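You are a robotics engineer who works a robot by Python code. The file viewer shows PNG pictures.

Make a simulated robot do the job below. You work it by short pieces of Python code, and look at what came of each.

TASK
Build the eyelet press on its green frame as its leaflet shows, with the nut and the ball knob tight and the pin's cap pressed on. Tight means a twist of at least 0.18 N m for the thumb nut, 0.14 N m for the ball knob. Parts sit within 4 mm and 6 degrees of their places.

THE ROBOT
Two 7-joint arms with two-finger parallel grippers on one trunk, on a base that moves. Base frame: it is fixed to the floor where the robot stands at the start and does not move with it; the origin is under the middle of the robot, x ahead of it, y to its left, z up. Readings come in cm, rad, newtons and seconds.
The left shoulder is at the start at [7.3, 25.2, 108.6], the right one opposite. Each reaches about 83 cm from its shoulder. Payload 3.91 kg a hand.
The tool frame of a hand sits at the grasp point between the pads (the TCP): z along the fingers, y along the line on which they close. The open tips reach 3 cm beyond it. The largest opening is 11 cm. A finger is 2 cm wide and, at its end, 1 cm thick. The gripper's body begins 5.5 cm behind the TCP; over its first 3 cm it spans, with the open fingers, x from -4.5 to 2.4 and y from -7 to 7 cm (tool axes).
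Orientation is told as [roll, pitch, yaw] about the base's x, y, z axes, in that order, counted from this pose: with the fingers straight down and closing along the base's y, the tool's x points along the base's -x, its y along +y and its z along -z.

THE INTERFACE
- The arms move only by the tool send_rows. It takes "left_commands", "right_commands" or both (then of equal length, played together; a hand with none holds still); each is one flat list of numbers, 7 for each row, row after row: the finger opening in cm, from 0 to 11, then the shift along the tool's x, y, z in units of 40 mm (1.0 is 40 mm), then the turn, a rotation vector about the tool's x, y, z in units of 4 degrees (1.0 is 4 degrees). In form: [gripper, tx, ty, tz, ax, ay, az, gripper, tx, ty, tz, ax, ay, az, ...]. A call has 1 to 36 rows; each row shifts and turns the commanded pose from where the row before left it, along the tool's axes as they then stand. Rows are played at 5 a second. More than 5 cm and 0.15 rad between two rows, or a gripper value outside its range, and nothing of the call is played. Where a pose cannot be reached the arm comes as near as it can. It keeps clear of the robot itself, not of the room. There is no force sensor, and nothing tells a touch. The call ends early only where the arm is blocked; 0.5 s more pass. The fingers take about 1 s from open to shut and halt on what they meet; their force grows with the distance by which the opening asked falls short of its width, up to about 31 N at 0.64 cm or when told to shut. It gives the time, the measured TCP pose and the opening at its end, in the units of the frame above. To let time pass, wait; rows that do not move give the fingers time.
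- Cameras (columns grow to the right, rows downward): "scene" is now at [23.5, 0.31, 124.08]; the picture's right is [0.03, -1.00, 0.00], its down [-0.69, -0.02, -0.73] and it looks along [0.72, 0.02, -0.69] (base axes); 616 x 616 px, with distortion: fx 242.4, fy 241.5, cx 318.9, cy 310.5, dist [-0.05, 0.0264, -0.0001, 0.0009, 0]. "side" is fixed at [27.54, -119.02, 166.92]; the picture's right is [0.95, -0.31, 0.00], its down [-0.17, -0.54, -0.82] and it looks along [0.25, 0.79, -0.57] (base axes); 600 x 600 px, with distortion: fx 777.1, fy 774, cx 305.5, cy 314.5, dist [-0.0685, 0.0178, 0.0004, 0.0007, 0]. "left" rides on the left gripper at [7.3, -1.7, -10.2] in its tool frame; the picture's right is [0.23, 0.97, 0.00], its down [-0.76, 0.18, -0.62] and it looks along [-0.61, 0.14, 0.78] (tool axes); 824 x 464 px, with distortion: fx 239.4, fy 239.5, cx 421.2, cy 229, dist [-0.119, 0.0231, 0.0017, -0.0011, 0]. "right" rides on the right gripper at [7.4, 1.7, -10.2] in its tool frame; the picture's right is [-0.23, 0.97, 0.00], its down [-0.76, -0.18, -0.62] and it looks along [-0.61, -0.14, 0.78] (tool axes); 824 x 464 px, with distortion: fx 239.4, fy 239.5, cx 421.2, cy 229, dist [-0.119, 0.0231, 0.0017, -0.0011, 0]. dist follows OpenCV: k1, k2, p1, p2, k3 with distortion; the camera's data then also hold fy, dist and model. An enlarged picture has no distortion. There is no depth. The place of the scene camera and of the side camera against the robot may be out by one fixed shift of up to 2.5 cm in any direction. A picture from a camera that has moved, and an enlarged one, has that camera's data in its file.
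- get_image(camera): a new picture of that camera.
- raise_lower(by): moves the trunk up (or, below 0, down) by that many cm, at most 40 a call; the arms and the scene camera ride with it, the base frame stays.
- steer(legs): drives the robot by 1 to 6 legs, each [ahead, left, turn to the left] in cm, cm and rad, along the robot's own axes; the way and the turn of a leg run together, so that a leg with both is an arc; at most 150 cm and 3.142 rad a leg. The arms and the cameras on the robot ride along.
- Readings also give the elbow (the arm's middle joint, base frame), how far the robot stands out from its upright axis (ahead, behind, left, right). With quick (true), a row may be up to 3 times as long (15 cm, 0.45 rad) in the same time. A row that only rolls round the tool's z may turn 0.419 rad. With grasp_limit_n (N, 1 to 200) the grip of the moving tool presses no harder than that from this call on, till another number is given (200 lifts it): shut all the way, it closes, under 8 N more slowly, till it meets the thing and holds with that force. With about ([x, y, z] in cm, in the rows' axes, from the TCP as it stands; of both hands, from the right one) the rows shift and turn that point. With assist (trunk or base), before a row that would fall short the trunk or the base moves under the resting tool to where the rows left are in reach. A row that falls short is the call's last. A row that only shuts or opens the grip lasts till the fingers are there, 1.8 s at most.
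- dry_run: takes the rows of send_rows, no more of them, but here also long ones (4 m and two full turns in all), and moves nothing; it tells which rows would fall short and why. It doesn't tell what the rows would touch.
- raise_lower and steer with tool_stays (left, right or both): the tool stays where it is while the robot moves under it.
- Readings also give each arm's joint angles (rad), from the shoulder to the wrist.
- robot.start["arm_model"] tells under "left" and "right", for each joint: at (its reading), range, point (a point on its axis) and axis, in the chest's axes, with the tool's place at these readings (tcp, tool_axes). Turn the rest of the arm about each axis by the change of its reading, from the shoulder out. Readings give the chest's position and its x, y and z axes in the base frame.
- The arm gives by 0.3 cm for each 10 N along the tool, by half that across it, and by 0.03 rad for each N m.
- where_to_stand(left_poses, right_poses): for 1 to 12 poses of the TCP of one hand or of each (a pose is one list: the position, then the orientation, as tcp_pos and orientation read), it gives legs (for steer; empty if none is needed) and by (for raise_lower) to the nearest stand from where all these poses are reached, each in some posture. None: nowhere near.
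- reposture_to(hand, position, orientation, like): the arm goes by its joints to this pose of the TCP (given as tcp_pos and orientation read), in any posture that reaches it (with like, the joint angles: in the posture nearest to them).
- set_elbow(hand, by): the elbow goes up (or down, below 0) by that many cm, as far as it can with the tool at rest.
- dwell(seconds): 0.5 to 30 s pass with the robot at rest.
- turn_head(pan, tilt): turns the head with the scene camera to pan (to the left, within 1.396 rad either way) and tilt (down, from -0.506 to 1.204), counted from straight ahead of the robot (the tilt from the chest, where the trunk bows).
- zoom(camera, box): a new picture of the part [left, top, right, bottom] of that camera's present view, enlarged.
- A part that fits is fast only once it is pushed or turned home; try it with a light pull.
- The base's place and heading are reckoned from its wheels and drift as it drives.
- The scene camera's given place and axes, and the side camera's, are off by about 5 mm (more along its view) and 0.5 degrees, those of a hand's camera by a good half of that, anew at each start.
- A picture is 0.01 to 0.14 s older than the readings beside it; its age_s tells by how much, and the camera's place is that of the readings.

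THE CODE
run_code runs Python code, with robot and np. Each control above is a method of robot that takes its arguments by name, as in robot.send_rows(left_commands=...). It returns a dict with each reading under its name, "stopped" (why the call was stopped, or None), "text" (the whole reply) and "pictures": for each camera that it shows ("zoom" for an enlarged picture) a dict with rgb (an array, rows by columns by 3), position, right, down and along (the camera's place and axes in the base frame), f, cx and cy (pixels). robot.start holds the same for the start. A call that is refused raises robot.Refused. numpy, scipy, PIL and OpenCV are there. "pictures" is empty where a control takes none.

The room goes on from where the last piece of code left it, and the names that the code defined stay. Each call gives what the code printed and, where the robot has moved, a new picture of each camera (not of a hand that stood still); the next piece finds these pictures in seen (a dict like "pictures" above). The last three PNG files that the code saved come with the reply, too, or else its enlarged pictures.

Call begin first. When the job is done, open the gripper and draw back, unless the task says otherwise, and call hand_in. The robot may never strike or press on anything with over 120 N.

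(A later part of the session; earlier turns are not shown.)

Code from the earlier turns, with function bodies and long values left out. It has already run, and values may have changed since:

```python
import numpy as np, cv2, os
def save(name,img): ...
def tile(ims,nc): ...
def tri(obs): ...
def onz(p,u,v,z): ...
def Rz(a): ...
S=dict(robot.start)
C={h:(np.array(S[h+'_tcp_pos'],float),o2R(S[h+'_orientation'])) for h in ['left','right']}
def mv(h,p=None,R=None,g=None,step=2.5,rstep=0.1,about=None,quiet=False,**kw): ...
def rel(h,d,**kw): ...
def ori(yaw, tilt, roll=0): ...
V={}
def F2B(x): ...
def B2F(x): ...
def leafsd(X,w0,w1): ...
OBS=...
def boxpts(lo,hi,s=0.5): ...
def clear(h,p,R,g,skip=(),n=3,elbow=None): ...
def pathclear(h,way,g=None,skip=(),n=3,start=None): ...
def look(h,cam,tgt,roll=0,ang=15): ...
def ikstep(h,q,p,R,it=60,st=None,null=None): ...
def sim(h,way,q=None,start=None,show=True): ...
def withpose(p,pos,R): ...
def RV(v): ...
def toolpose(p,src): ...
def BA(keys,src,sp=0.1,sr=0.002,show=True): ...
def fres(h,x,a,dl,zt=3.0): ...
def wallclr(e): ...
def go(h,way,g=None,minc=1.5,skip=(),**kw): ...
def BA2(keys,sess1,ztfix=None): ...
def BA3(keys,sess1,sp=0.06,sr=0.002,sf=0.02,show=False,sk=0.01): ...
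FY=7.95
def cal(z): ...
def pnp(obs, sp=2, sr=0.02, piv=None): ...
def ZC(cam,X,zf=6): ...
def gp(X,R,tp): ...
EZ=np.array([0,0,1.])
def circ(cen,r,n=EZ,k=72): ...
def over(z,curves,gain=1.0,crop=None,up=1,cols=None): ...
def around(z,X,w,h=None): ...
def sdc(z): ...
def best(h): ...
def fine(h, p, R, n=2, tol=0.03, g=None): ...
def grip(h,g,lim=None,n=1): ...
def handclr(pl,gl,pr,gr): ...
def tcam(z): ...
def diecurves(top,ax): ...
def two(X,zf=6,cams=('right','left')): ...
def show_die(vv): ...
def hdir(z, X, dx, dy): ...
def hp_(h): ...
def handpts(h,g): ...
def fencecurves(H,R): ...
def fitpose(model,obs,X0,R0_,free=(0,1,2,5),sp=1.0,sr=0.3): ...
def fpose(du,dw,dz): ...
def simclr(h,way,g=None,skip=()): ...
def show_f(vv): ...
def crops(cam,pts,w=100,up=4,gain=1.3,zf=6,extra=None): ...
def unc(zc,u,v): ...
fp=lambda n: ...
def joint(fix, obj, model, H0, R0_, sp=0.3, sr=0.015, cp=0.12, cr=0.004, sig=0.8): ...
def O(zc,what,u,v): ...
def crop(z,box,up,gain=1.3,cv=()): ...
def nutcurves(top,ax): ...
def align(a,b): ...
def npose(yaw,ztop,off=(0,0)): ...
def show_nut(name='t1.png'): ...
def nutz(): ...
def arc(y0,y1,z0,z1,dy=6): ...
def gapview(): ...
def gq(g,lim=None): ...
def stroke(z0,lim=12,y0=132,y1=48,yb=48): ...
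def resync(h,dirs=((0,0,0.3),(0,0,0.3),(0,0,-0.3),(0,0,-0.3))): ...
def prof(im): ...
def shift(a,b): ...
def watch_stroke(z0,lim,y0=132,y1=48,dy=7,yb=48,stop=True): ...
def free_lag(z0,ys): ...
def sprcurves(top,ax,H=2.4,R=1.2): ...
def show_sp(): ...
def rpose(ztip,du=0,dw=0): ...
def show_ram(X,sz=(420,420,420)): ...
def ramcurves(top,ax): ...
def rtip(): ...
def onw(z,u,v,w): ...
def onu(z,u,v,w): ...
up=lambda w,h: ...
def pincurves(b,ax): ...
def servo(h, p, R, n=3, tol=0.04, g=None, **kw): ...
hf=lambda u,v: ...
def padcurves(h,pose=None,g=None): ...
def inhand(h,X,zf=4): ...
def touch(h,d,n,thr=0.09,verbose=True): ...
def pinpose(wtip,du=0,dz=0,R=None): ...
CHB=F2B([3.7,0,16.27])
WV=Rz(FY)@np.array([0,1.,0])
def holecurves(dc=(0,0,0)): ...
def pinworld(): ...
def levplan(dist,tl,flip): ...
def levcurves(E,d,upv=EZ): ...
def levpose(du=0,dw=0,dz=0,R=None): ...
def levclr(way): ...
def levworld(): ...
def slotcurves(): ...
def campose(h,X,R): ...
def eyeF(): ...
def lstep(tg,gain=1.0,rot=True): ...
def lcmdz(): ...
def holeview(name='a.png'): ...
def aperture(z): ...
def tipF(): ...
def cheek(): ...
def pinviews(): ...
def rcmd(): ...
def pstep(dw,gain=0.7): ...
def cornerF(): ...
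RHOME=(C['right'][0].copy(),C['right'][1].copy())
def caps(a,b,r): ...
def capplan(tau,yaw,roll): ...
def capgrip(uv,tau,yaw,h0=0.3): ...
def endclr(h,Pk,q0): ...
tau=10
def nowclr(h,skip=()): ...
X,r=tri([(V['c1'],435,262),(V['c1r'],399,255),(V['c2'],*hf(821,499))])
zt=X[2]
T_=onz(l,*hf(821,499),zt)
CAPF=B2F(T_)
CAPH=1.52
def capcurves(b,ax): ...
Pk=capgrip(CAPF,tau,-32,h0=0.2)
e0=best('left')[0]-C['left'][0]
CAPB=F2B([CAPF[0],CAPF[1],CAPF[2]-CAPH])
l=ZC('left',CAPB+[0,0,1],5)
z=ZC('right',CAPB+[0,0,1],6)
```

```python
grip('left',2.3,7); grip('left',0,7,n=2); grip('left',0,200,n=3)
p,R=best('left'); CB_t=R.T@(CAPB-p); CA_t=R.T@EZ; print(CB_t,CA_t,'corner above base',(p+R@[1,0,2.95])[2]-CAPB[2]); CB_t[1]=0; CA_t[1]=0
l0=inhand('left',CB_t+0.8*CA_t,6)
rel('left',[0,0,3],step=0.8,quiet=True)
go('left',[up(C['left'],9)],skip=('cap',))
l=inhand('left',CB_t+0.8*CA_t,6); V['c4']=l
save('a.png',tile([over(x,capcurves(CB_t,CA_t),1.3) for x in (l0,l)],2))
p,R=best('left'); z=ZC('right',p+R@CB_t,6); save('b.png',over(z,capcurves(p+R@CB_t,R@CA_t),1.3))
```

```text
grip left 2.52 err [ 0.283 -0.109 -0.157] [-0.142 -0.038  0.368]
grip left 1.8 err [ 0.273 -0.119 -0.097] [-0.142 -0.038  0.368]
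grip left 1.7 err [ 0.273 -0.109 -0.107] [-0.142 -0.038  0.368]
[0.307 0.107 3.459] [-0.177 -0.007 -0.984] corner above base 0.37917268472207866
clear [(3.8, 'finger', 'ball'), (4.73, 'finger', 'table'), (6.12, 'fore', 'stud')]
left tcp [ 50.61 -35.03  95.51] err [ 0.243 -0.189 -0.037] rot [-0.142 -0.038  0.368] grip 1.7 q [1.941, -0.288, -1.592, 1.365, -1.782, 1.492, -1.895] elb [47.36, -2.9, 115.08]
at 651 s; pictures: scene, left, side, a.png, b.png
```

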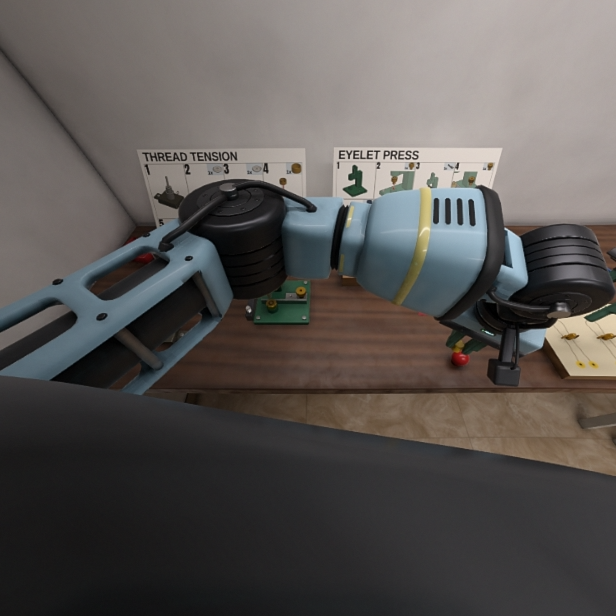

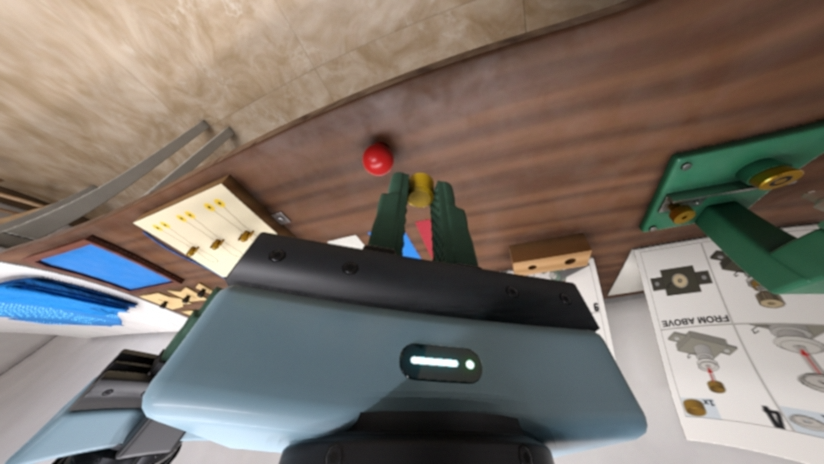

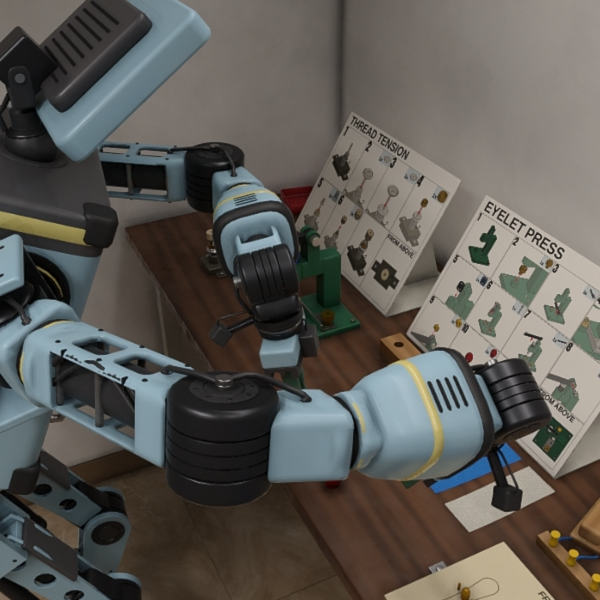

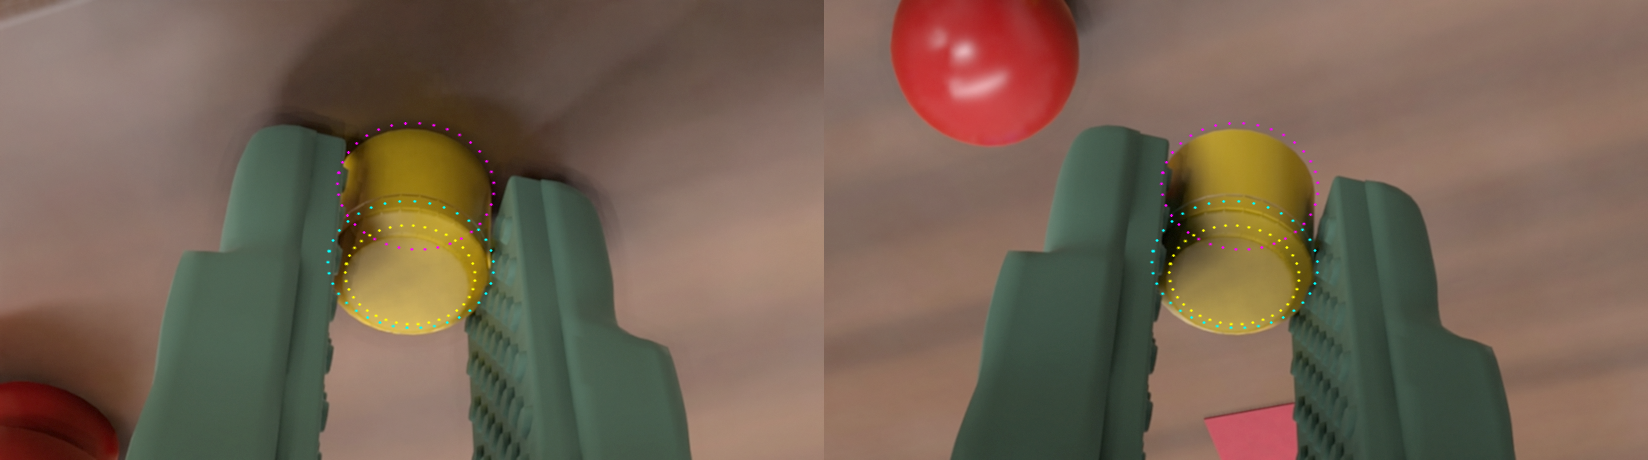

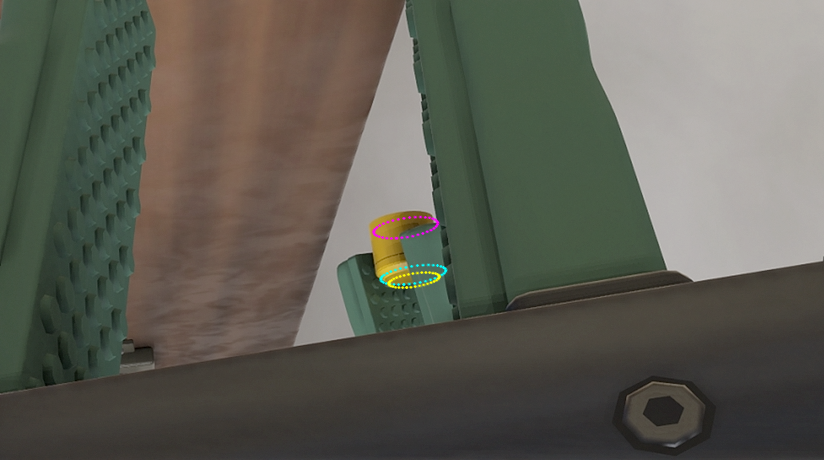

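```python
CB_t=CB_t+np.array([-0.08,0,0]); OBS.pop('cap',None)
tc=np.degrees(np.arctan2(-CA_t[0],-CA_t[2])); print(tc)
RQ=ori(FY+90,-(90-tc)); print(Rz(FY).T@(RQ@CA_t))
def cappose(w_,du=0,dz=0): return gp(F2B([3.7+du,w_,16.27+dz]),RQ,CB_t)
w3=[(F2B([-15,-28,22]),Pk[1]),(F2B([-13,-15,27]),ori(FY+10,5)),(F2B([-10,0,28]),ori(FY+50,0)),(F2B([-4,12,27]),ori(FY+90,-25)),(F2B([2,14,21]),ori(FY+90,-60)),cappose(7)]
print(simclr('left',w3)); sim('left',w3+[cappose(1.6)])
go('left',w3[:3],step=2.2); go('left',w3[3:],step=2.0)
print(nowclr('left'))
```

```text
10.204869692778576
[ 0.  1. -0.]
([(4.56, 'finger', 'pinL'), (5.72, 'finger', 'clevis'), (6.35, 'finger', 'spring'), (6.4, 'finger', 'lever')], 0.0, array([ 1.36,  1.09, -1.12,  1.41, -0.38,  1.13, -1.66]))
 q [ 2.06 -0.04 -1.46  1.66 -1.66  1.62 -1.85] elb [ 49.   5. 119.] worst 0.0
 q [ 2.11  0.28 -1.36  1.9  -1.46  1.79 -1.19] elb [ 49.  16. 121.] worst 0.0
 q [ 2.1   0.74 -1.31  2.05 -1.34  1.82 -0.77] elb [ 43.  30. 120.] worst 0.0
 q [ 1.93  1.2  -1.21  1.92 -1.21  1.52 -0.66] elb [ 31.  40. 117.] worst 0.0
 q [ 1.57  1.24 -1.17  1.58 -0.71  1.18 -1.32] elb [ 29.  40. 112.] worst 0.0
 q [ 1.35  1.09 -1.11  1.41 -0.38  1.13 -1.66] elb [ 32.  38. 107.] worst 0.0
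 q [ 1.38  1.03 -1.13  1.49 -0.43  1.   -1.61] elb [ 33.  37. 106.] worst 0.0
clear [(7.07, 'finger', 'stud'), (7.94, 'finger', 'lever'), (10.03, 'fore', 'stud')]
left tcp [ 51.86   1.9  109.2 ] err [-0.062  0.203 -0.18 ] rot [0.133 0.322 0.32 ] grip 1.7 q [2.15, 0.754, -1.389, 2.054, -1.321, 1.775, -0.782] elb [42.6, 30.37, 121.31]
clear [(4.56, 'finger', 'pinL'), (5.72, 'finger', 'clevis'), (6.35, 'finger', 'spring')]
left tcp [63.66 13.98 97.96] err [-0.386  0.044 -0.079] rot [-0.055 -0.151  0.529] grip 1.7 q [1.398, 1.121, -1.187, 1.436, -0.33, 1.107, -1.698] elb [31.12, 38.3, 107.79]
[(4.61, 'finger', 'pinL'), (5.8, 'finger', 'clevis'), (6.34, 'finger', 'spring')]
at 660 s; pictures: scene, left, side
```

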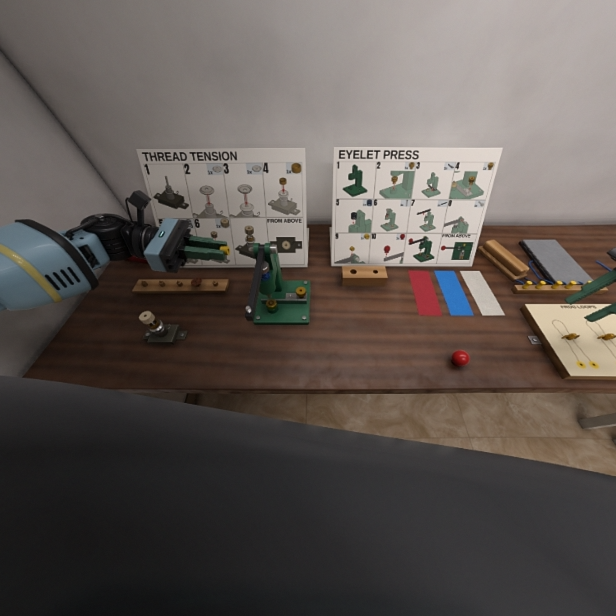

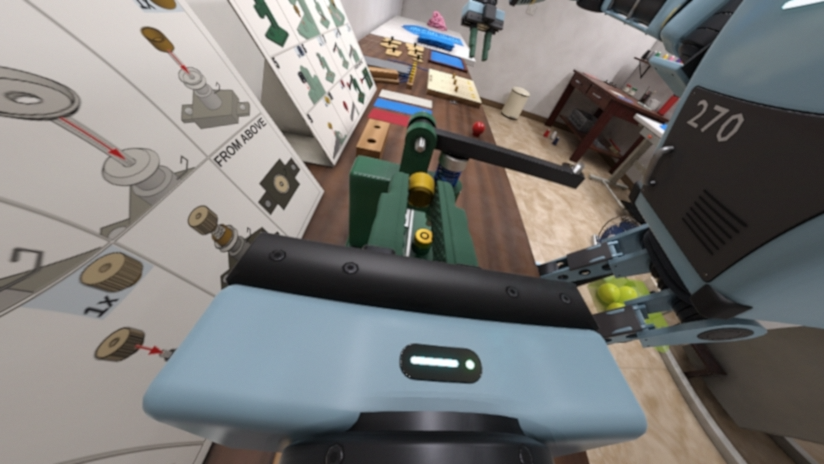

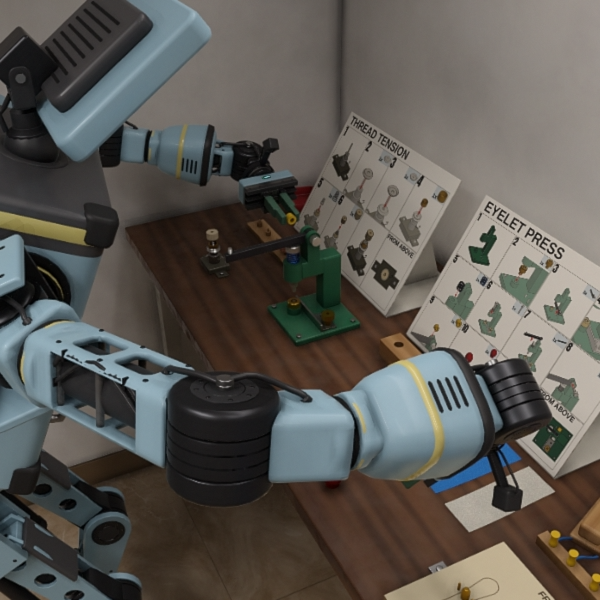

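```python
def capF():
    p,R=best('left'); return B2F(p+R@CB_t), Rz(FY).T@(R@CA_t)
e0=best('left')[0]-C['left'][0]; t=cappose(4.5); mv('left',t[0]-e0,t[1],step=0.8,quiet=True); servo('left',*t,n=2,tol=0.06); print(capF())
def capworld():
    p,R=best('left'); return capcurves(p+R@CB_t,R@CA_t)+[circ(p+R@CB_t,0.38,R@CA_t)]
pinend=[circ(F2B([3.7,2.85,16.27]),0.26,WV),circ(F2B([3.7,1.6,16.27]),1.36,WV),circ(F2B([3.7,1.6,16.27]),0.4,WV)]
X=CHB+3*WV
l=ZC('left',X,6); sc=ZC('scene',X,6); s=ZC('side',X,6); V['cp1']=(l,sc,s)
cv=pinend+capworld()
save('a.png',over(l,cv,1.4,up=2))
save('c.png',tile([crop(x,around(x,X,280),3,1.5,cv) for x in (sc,s)]+[crop(x,around(x,X,280),3,1.5) for x in (sc,s)],2))
```

```text
servo left left over [-0.041 -0.006  0.036] [-0.055  0.059  0.023]
(array([ 3.741,  4.5  , 16.232]), array([0.   , 1.   , 0.001]))
at 662 s; pictures: scene, left, side, a.png, c.png
```

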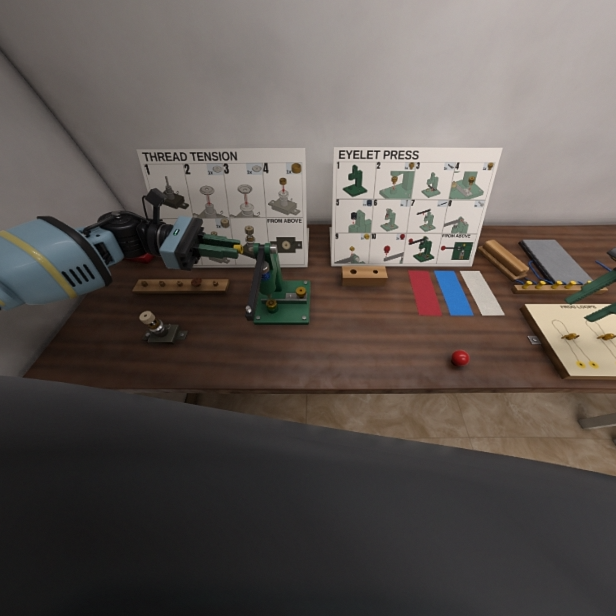

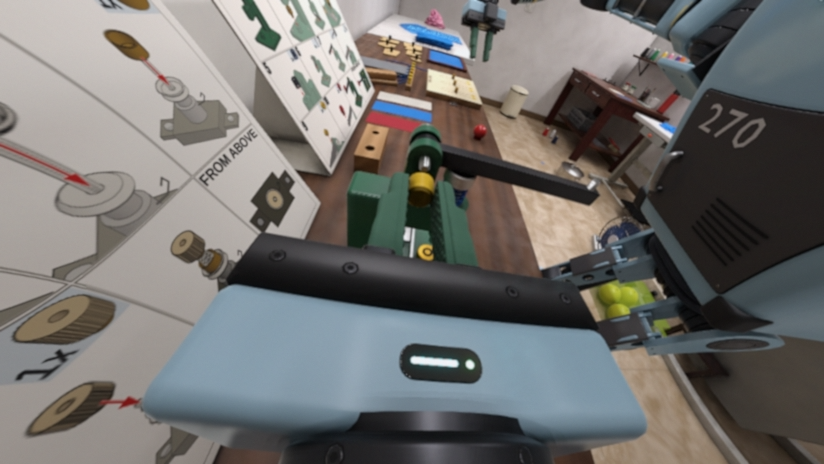

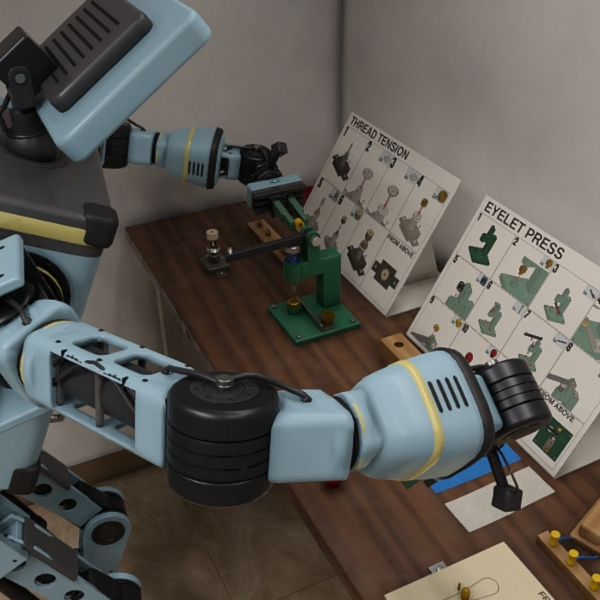

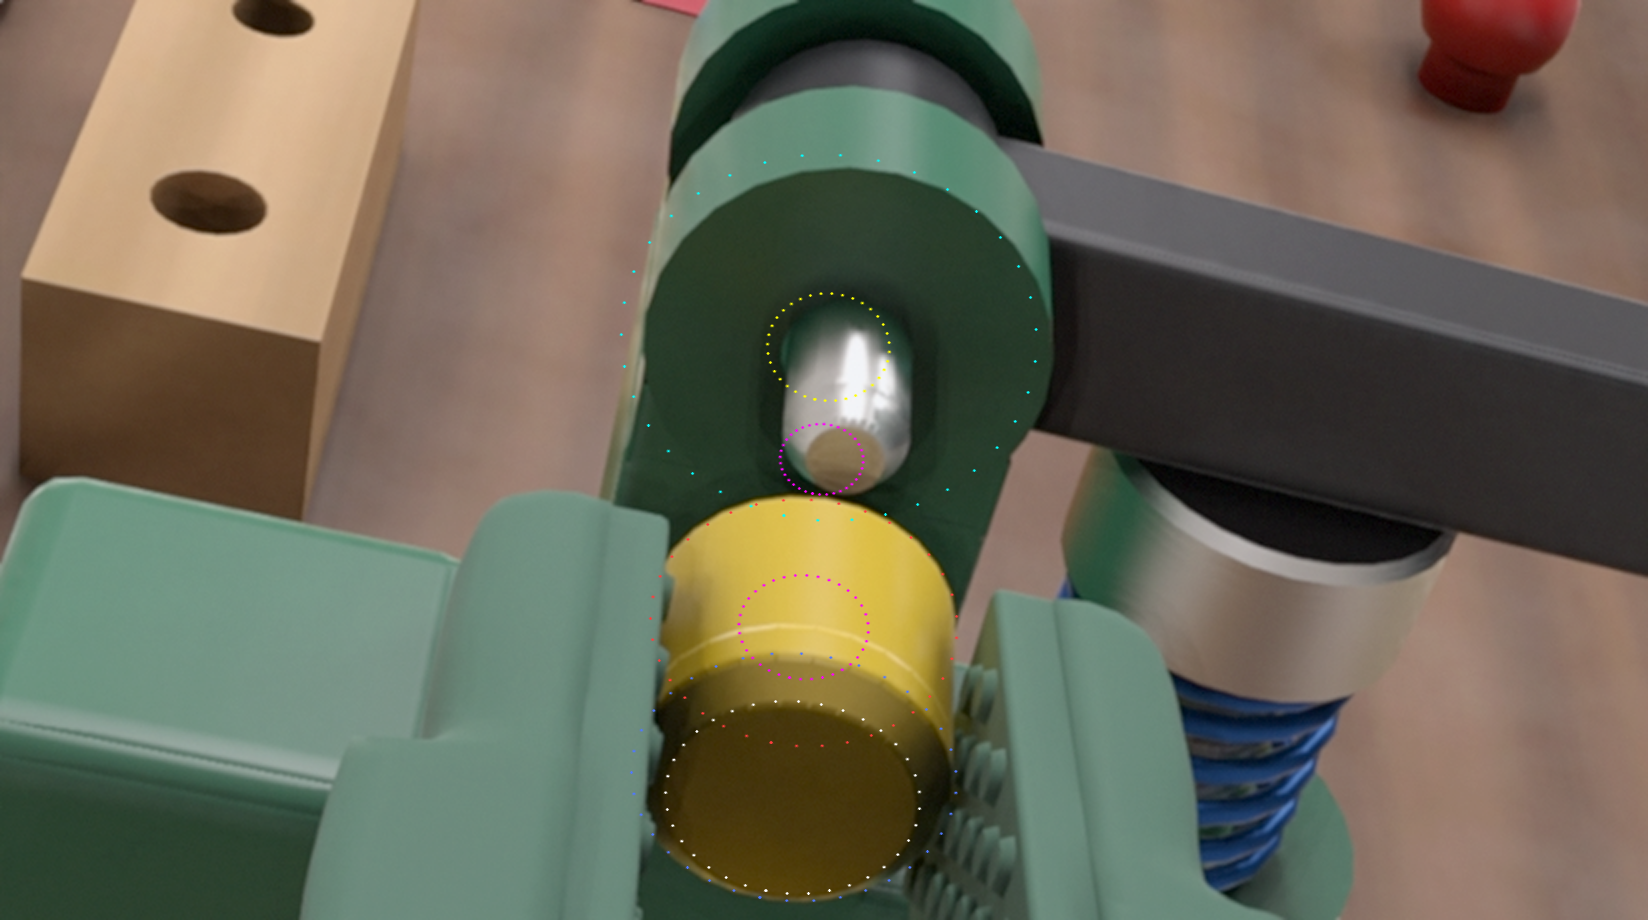

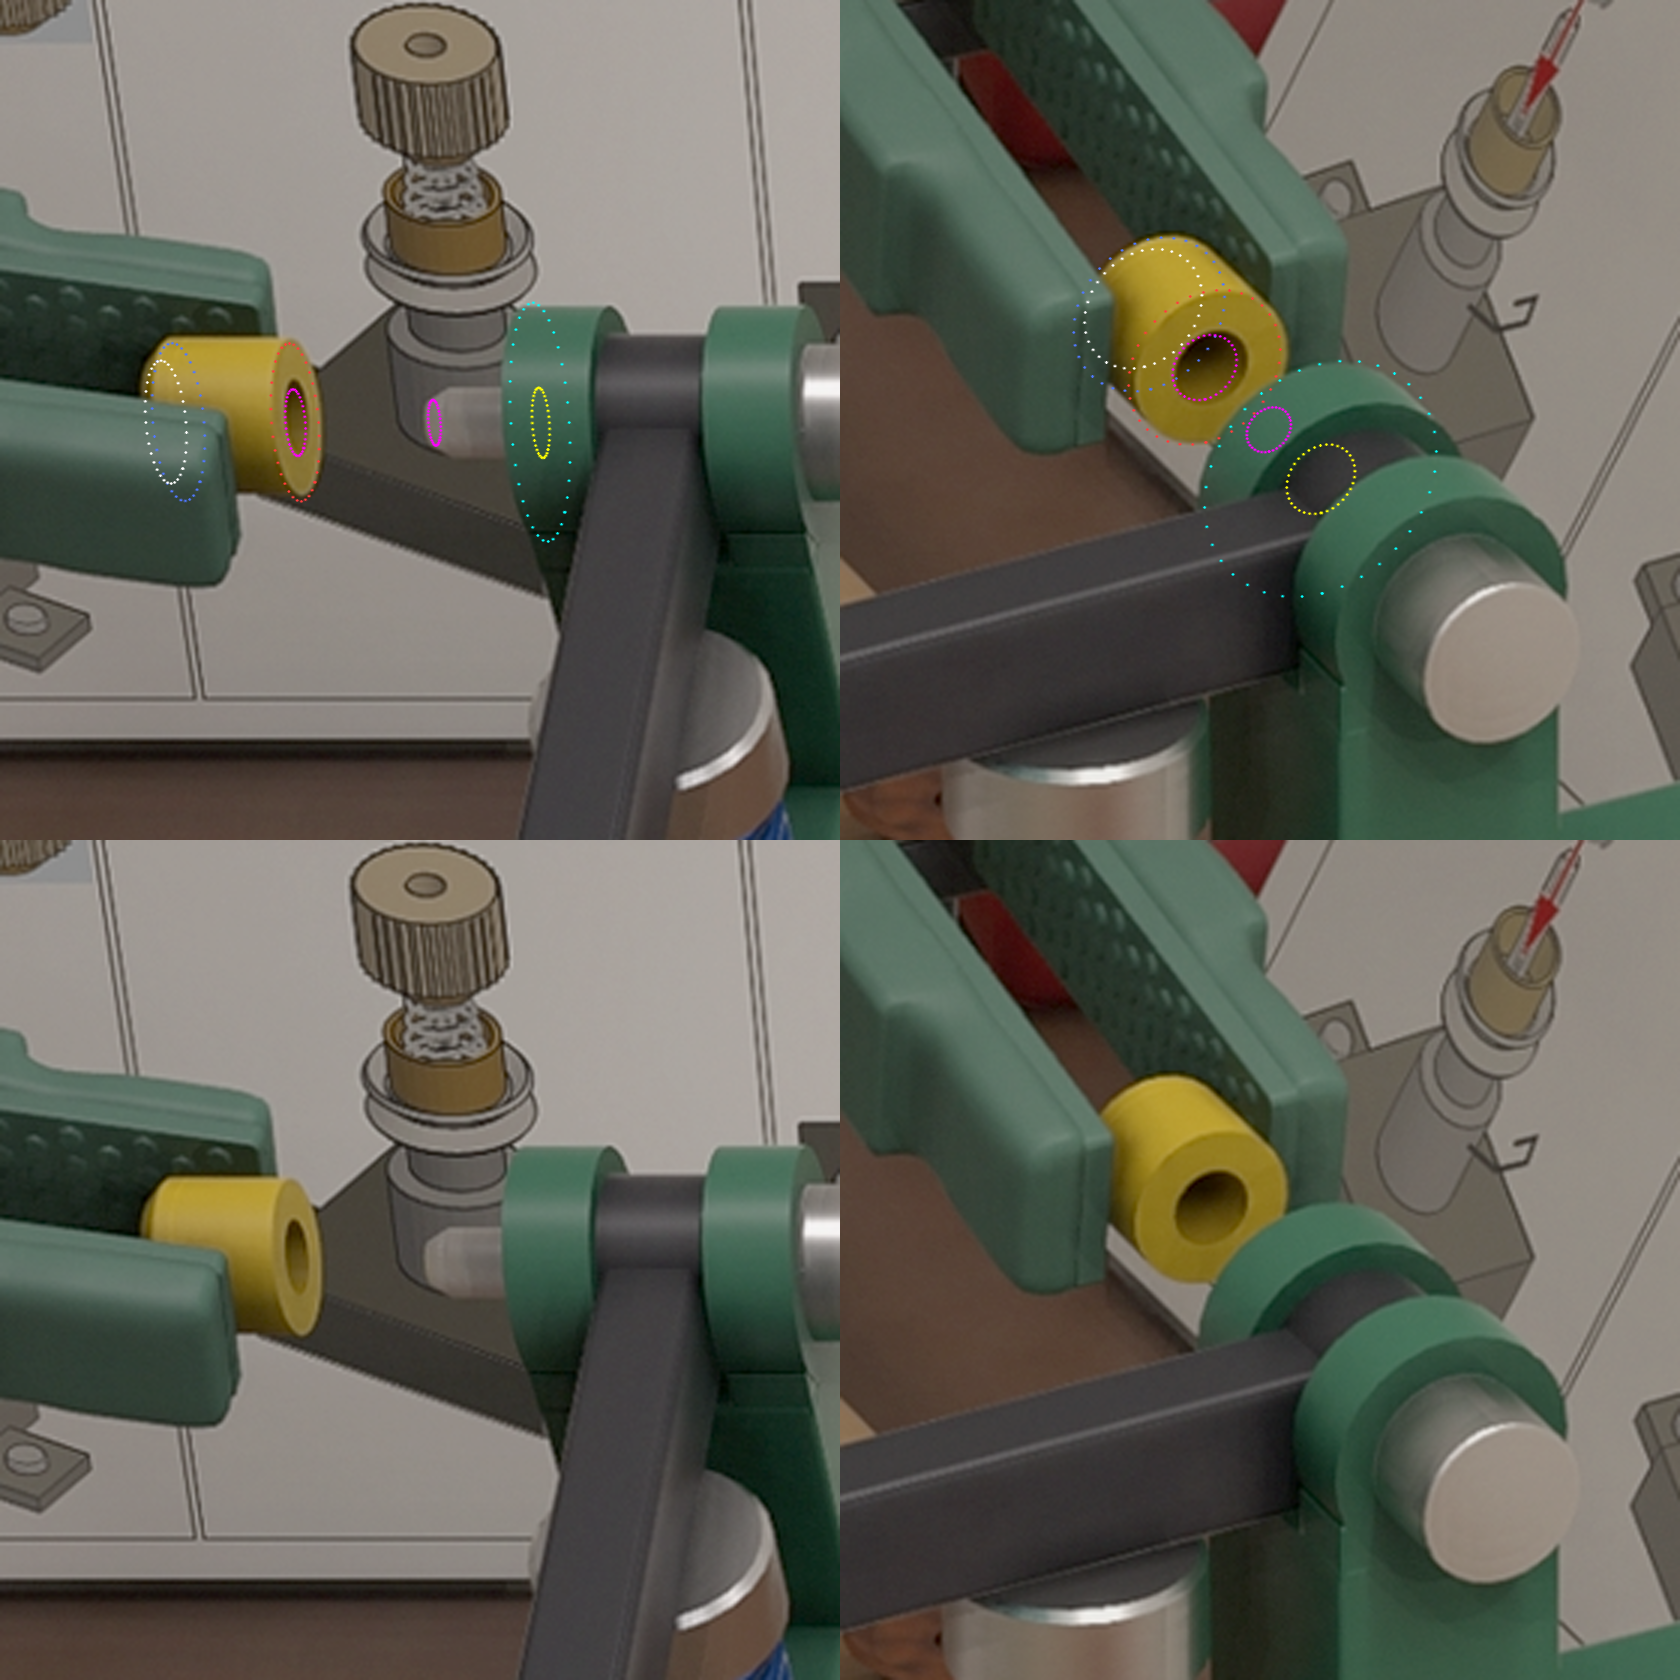

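```python
go('right',[(F2B([-2,-35,22]),ori(FY+95,33)),(RHOME[0]-6*WV+[0,0,0.5],RHOME[1]),(RHOME[0]-2.0*WV,RHOME[1])],g=0,minc=0.8)
cf=cornerF(); print(cf)
rel('right',Rz(FY)@np.array([3.68-cf[0],-3.5-cf[1],16.15-cf[2]]),step=0.5,quiet=True); print(cornerF())
touch('right',0.15*WV,6,thr=0.17); print(cornerF()); RC0=cornerF()
CT_=np.array([3.58,16.25])
def ccmd(): return B2F(C['left'][0]+C['left'][1]@CB_t)
def cstep(dw,gain=0.7):
    t,a=capF()
    rel('left',Rz(FY)@np.array([gain*(CT_[0]-t[0]),dw,gain*(CT_[1]-t[2])]),quiet=True,step=0.25)
    t,a=capF(); lag=t[1]-ccmd()[1]-CW0
    print('cap',np.round(t,3),'ax',np.round(a,3),'lag',round(lag,2),'cmd',np.round(ccmd(),2),'right',np.round(cornerF()-RC0,2),'g',S['left_grip_width']); return lag,t
CW0=capF()[0][1]-ccmd()[1]
cstep(-0.6,1.0); cstep(-0.6,0.7)
X=CHB+2.5*WV
l=ZC('left',X,6); sc=ZC('scene',X,6); V['cp2']=(l,sc)
save('a.png',over(l,pinend+capworld(),1.4,up=2)); save('c.png',crop(sc,around(sc,CHB,380,260),4,1.5))
```

```text
clear [(1.57, 'finger', 'pinH'), (2.75, 'finger', 'clevis'), (3.38, 'finger', 'lever')]
right tcp [66.55 -3.21 99.15] err [-0.171  0.018 -0.62 ] rot [-0.373  0.089 -0.229] grip 0.0 q [2.18, -0.019, -1.976, 1.047, -0.679, 0.906, 2.178] elb [48.97, -37.45, 121.2]
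[ 3.868 -4.364 15.941]
[ 3.617 -3.564 16.345]
0 [66.24 -2.3  99.48] lag 0.003 rot [-0.26  0.18 -0.11] g 0.0
1 [66.31 -2.13 99.49] lag -0.011 rot [-0.29  0.15 -0.05] g 0.0
2 [66.31 -2.13 99.49] lag 0.146 rot [-0.29  0.19 -0.1 ] g 0.0
3 [66.18 -1.96 99.6 ] lag 0.104 rot [-0.26  0.19 -0.08] g 0.0
4 [66.06 -1.72 99.51] lag 0.002 rot [-0.25  0.17 -0.09] g 0.0
5 [66.12 -1.72 99.53] lag 0.156 rot [-0.34  0.11 -0.07] g 0.0
[ 3.6   -2.822 16.318]
cap [ 3.664  3.952 16.284] ax [-0.001  1.     0.002] lag 0.01 cmd [ 3.74  3.9  16.27] right [ 0.04 -0.08  0.03] g 1.7
cap [ 3.566  3.337 16.185] ax [0.001 1.    0.001] lag -0.0 cmd [ 3.68  3.3  16.25] right [ 0.01 -0.04  0.03] g 1.7
at 673 s; pictures: scene, right, left, side, a.png, c.png
```

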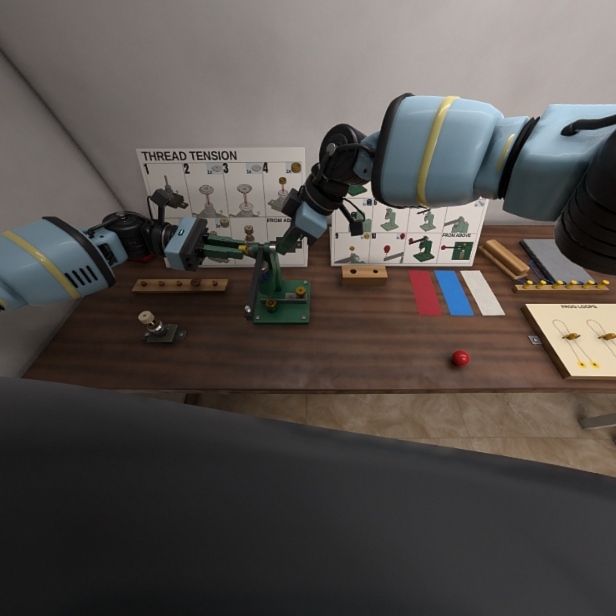

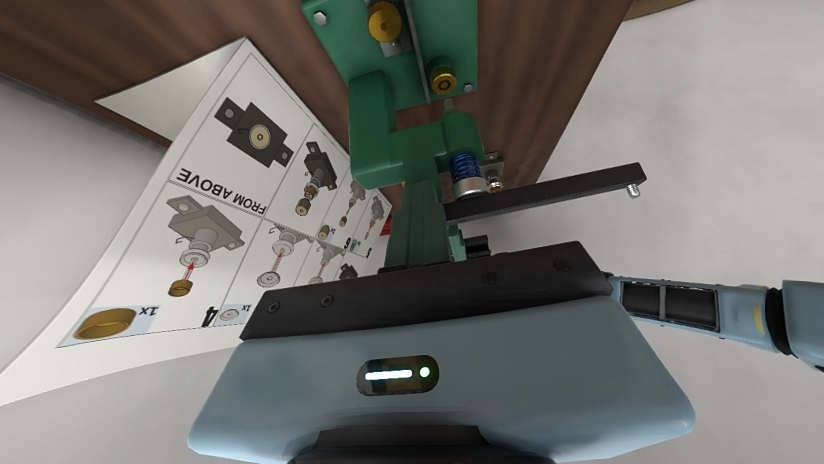

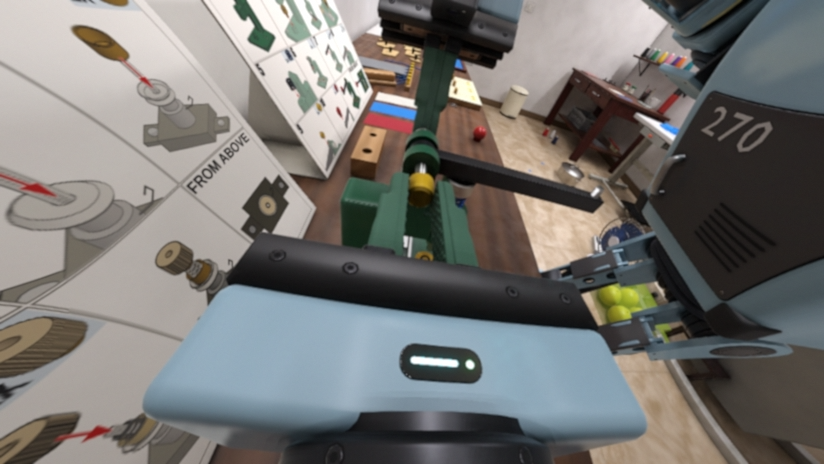

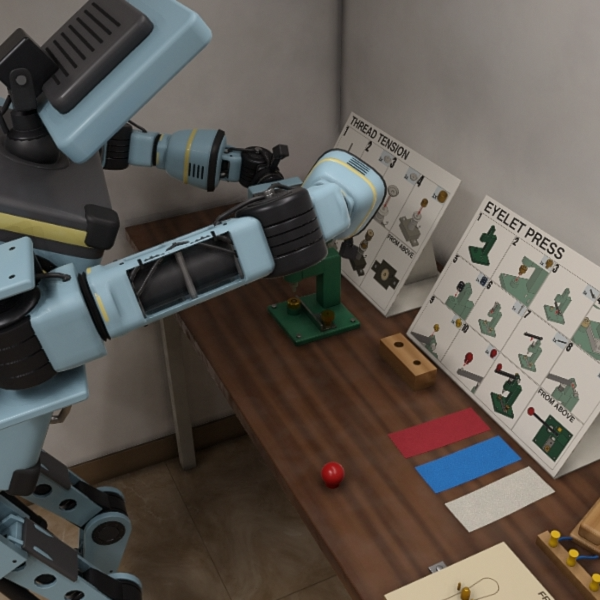

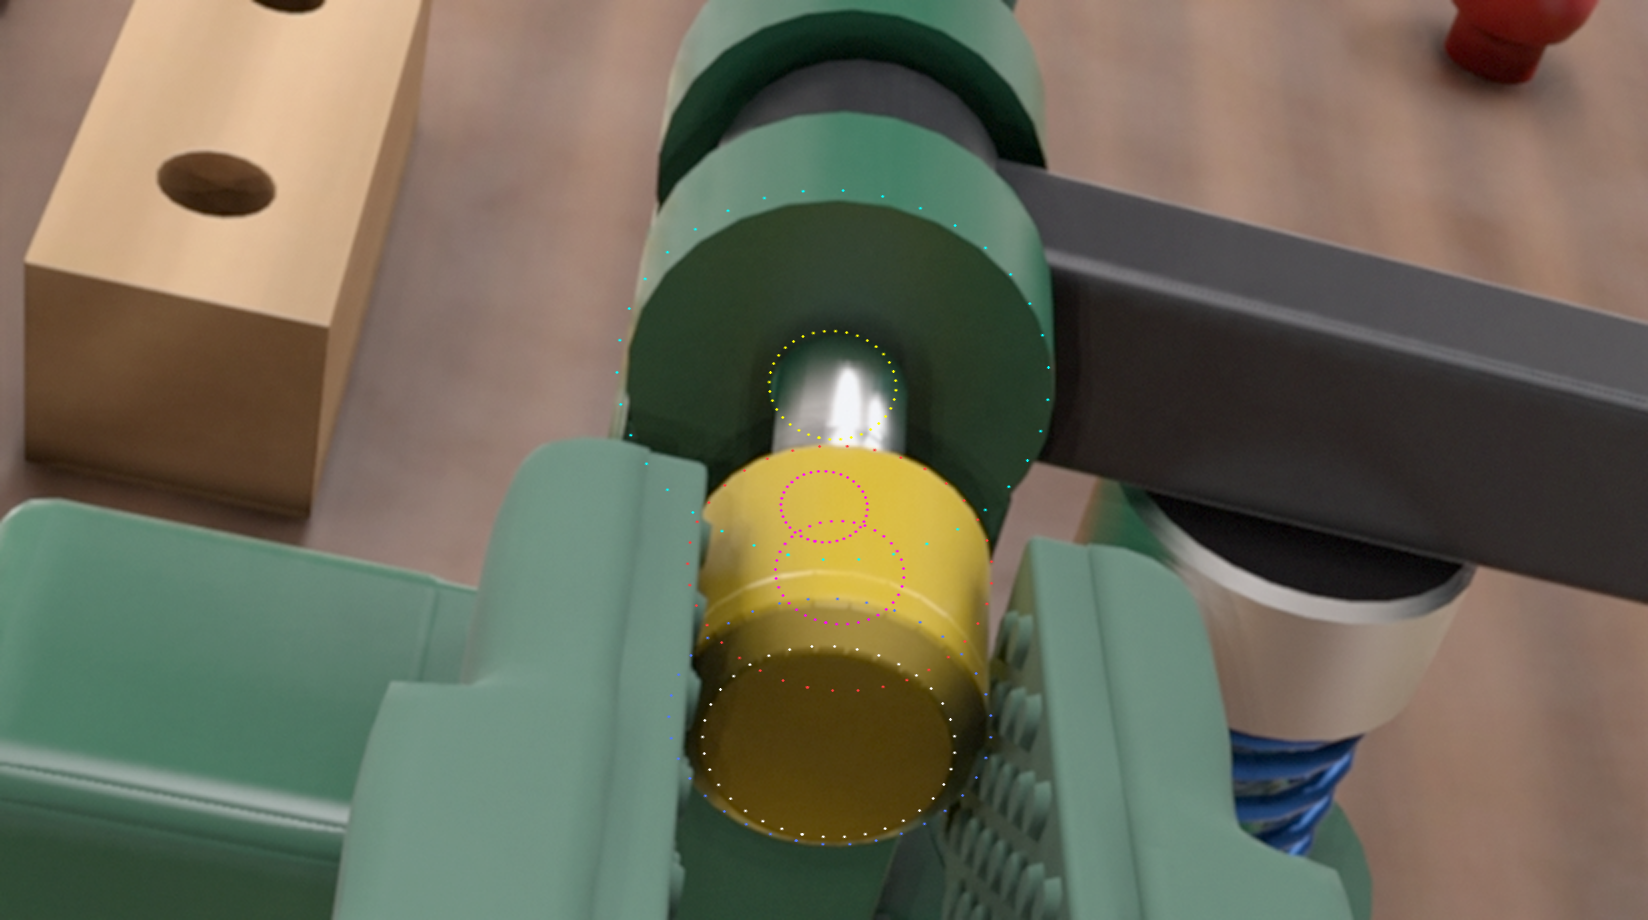

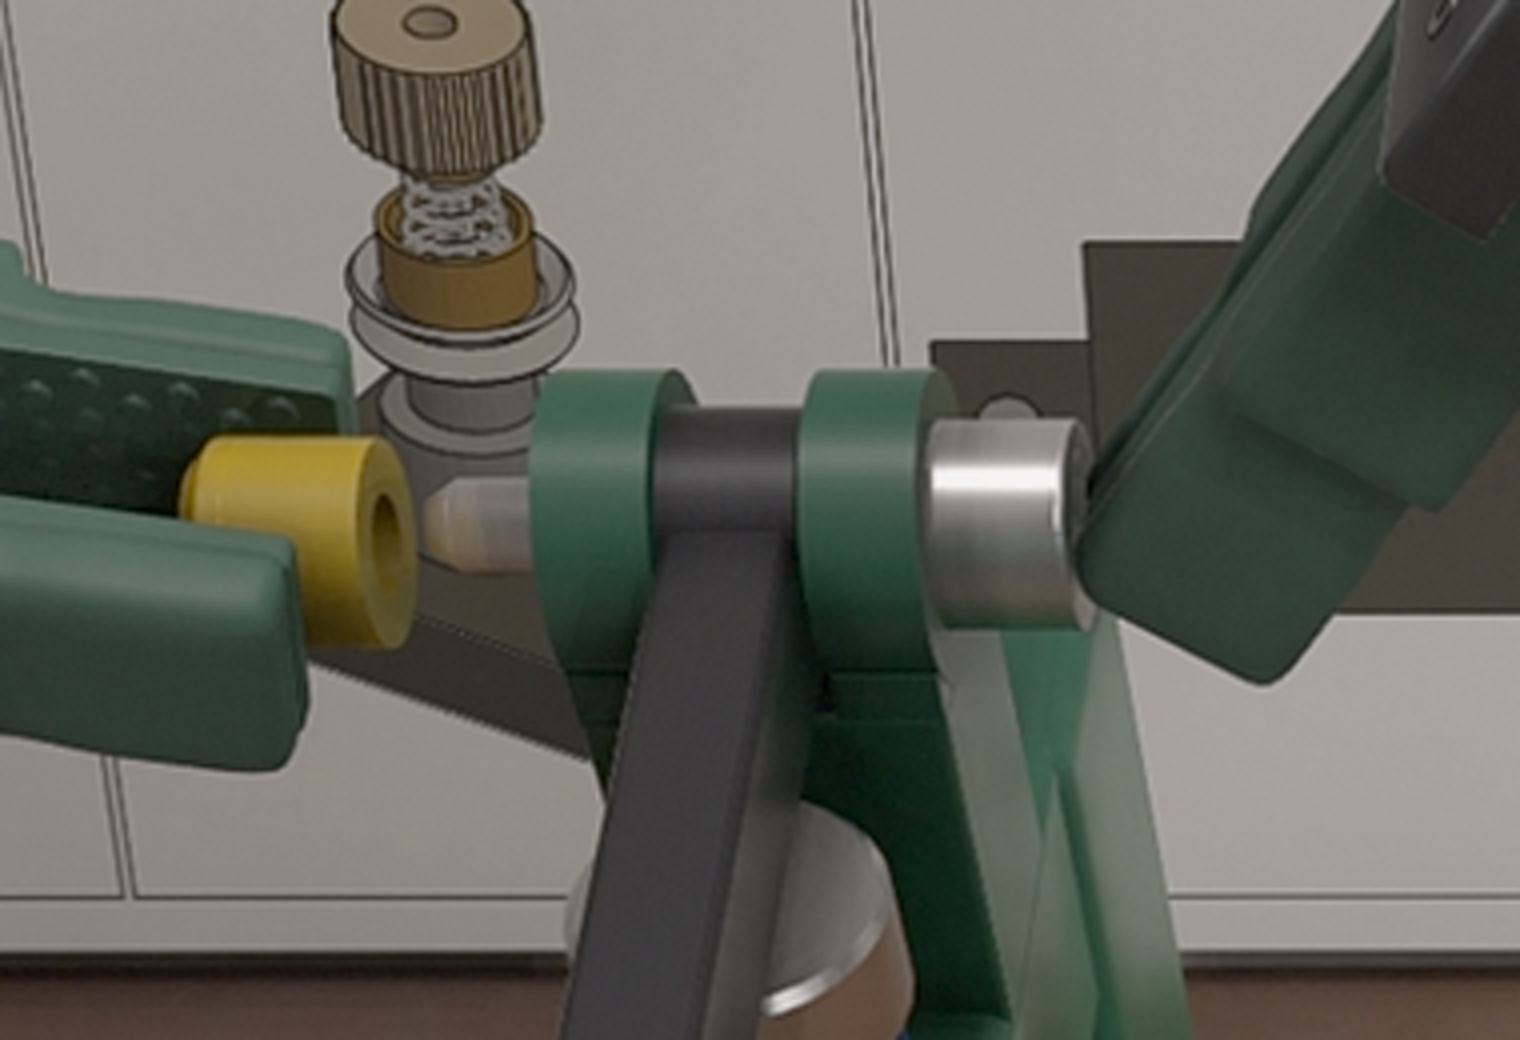

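```python
CT_=np.array([3.645,16.28])
def capview(nm='c.png'):
    l=ZC('left',CHB+2.5*WV,6); sc=ZC('scene',CHB,6)
    save(nm,tile([crop(sc,around(sc,CHB,380,200),4,1.5),crop(l,[200,20,640,440],1.9,1.4,pinend[1:2])],1)); return l,sc
cstep(-0.25,1.0); l,sc=capview()
```

```text
cap [ 3.624  3.196 16.354] ax [-0.     1.     0.001] lag 0.11 cmd [ 3.76  3.05 16.34] right [ 0.01 -0.04  0.03] g 1.7
at 674 s; pictures: scene, side, c.png
```

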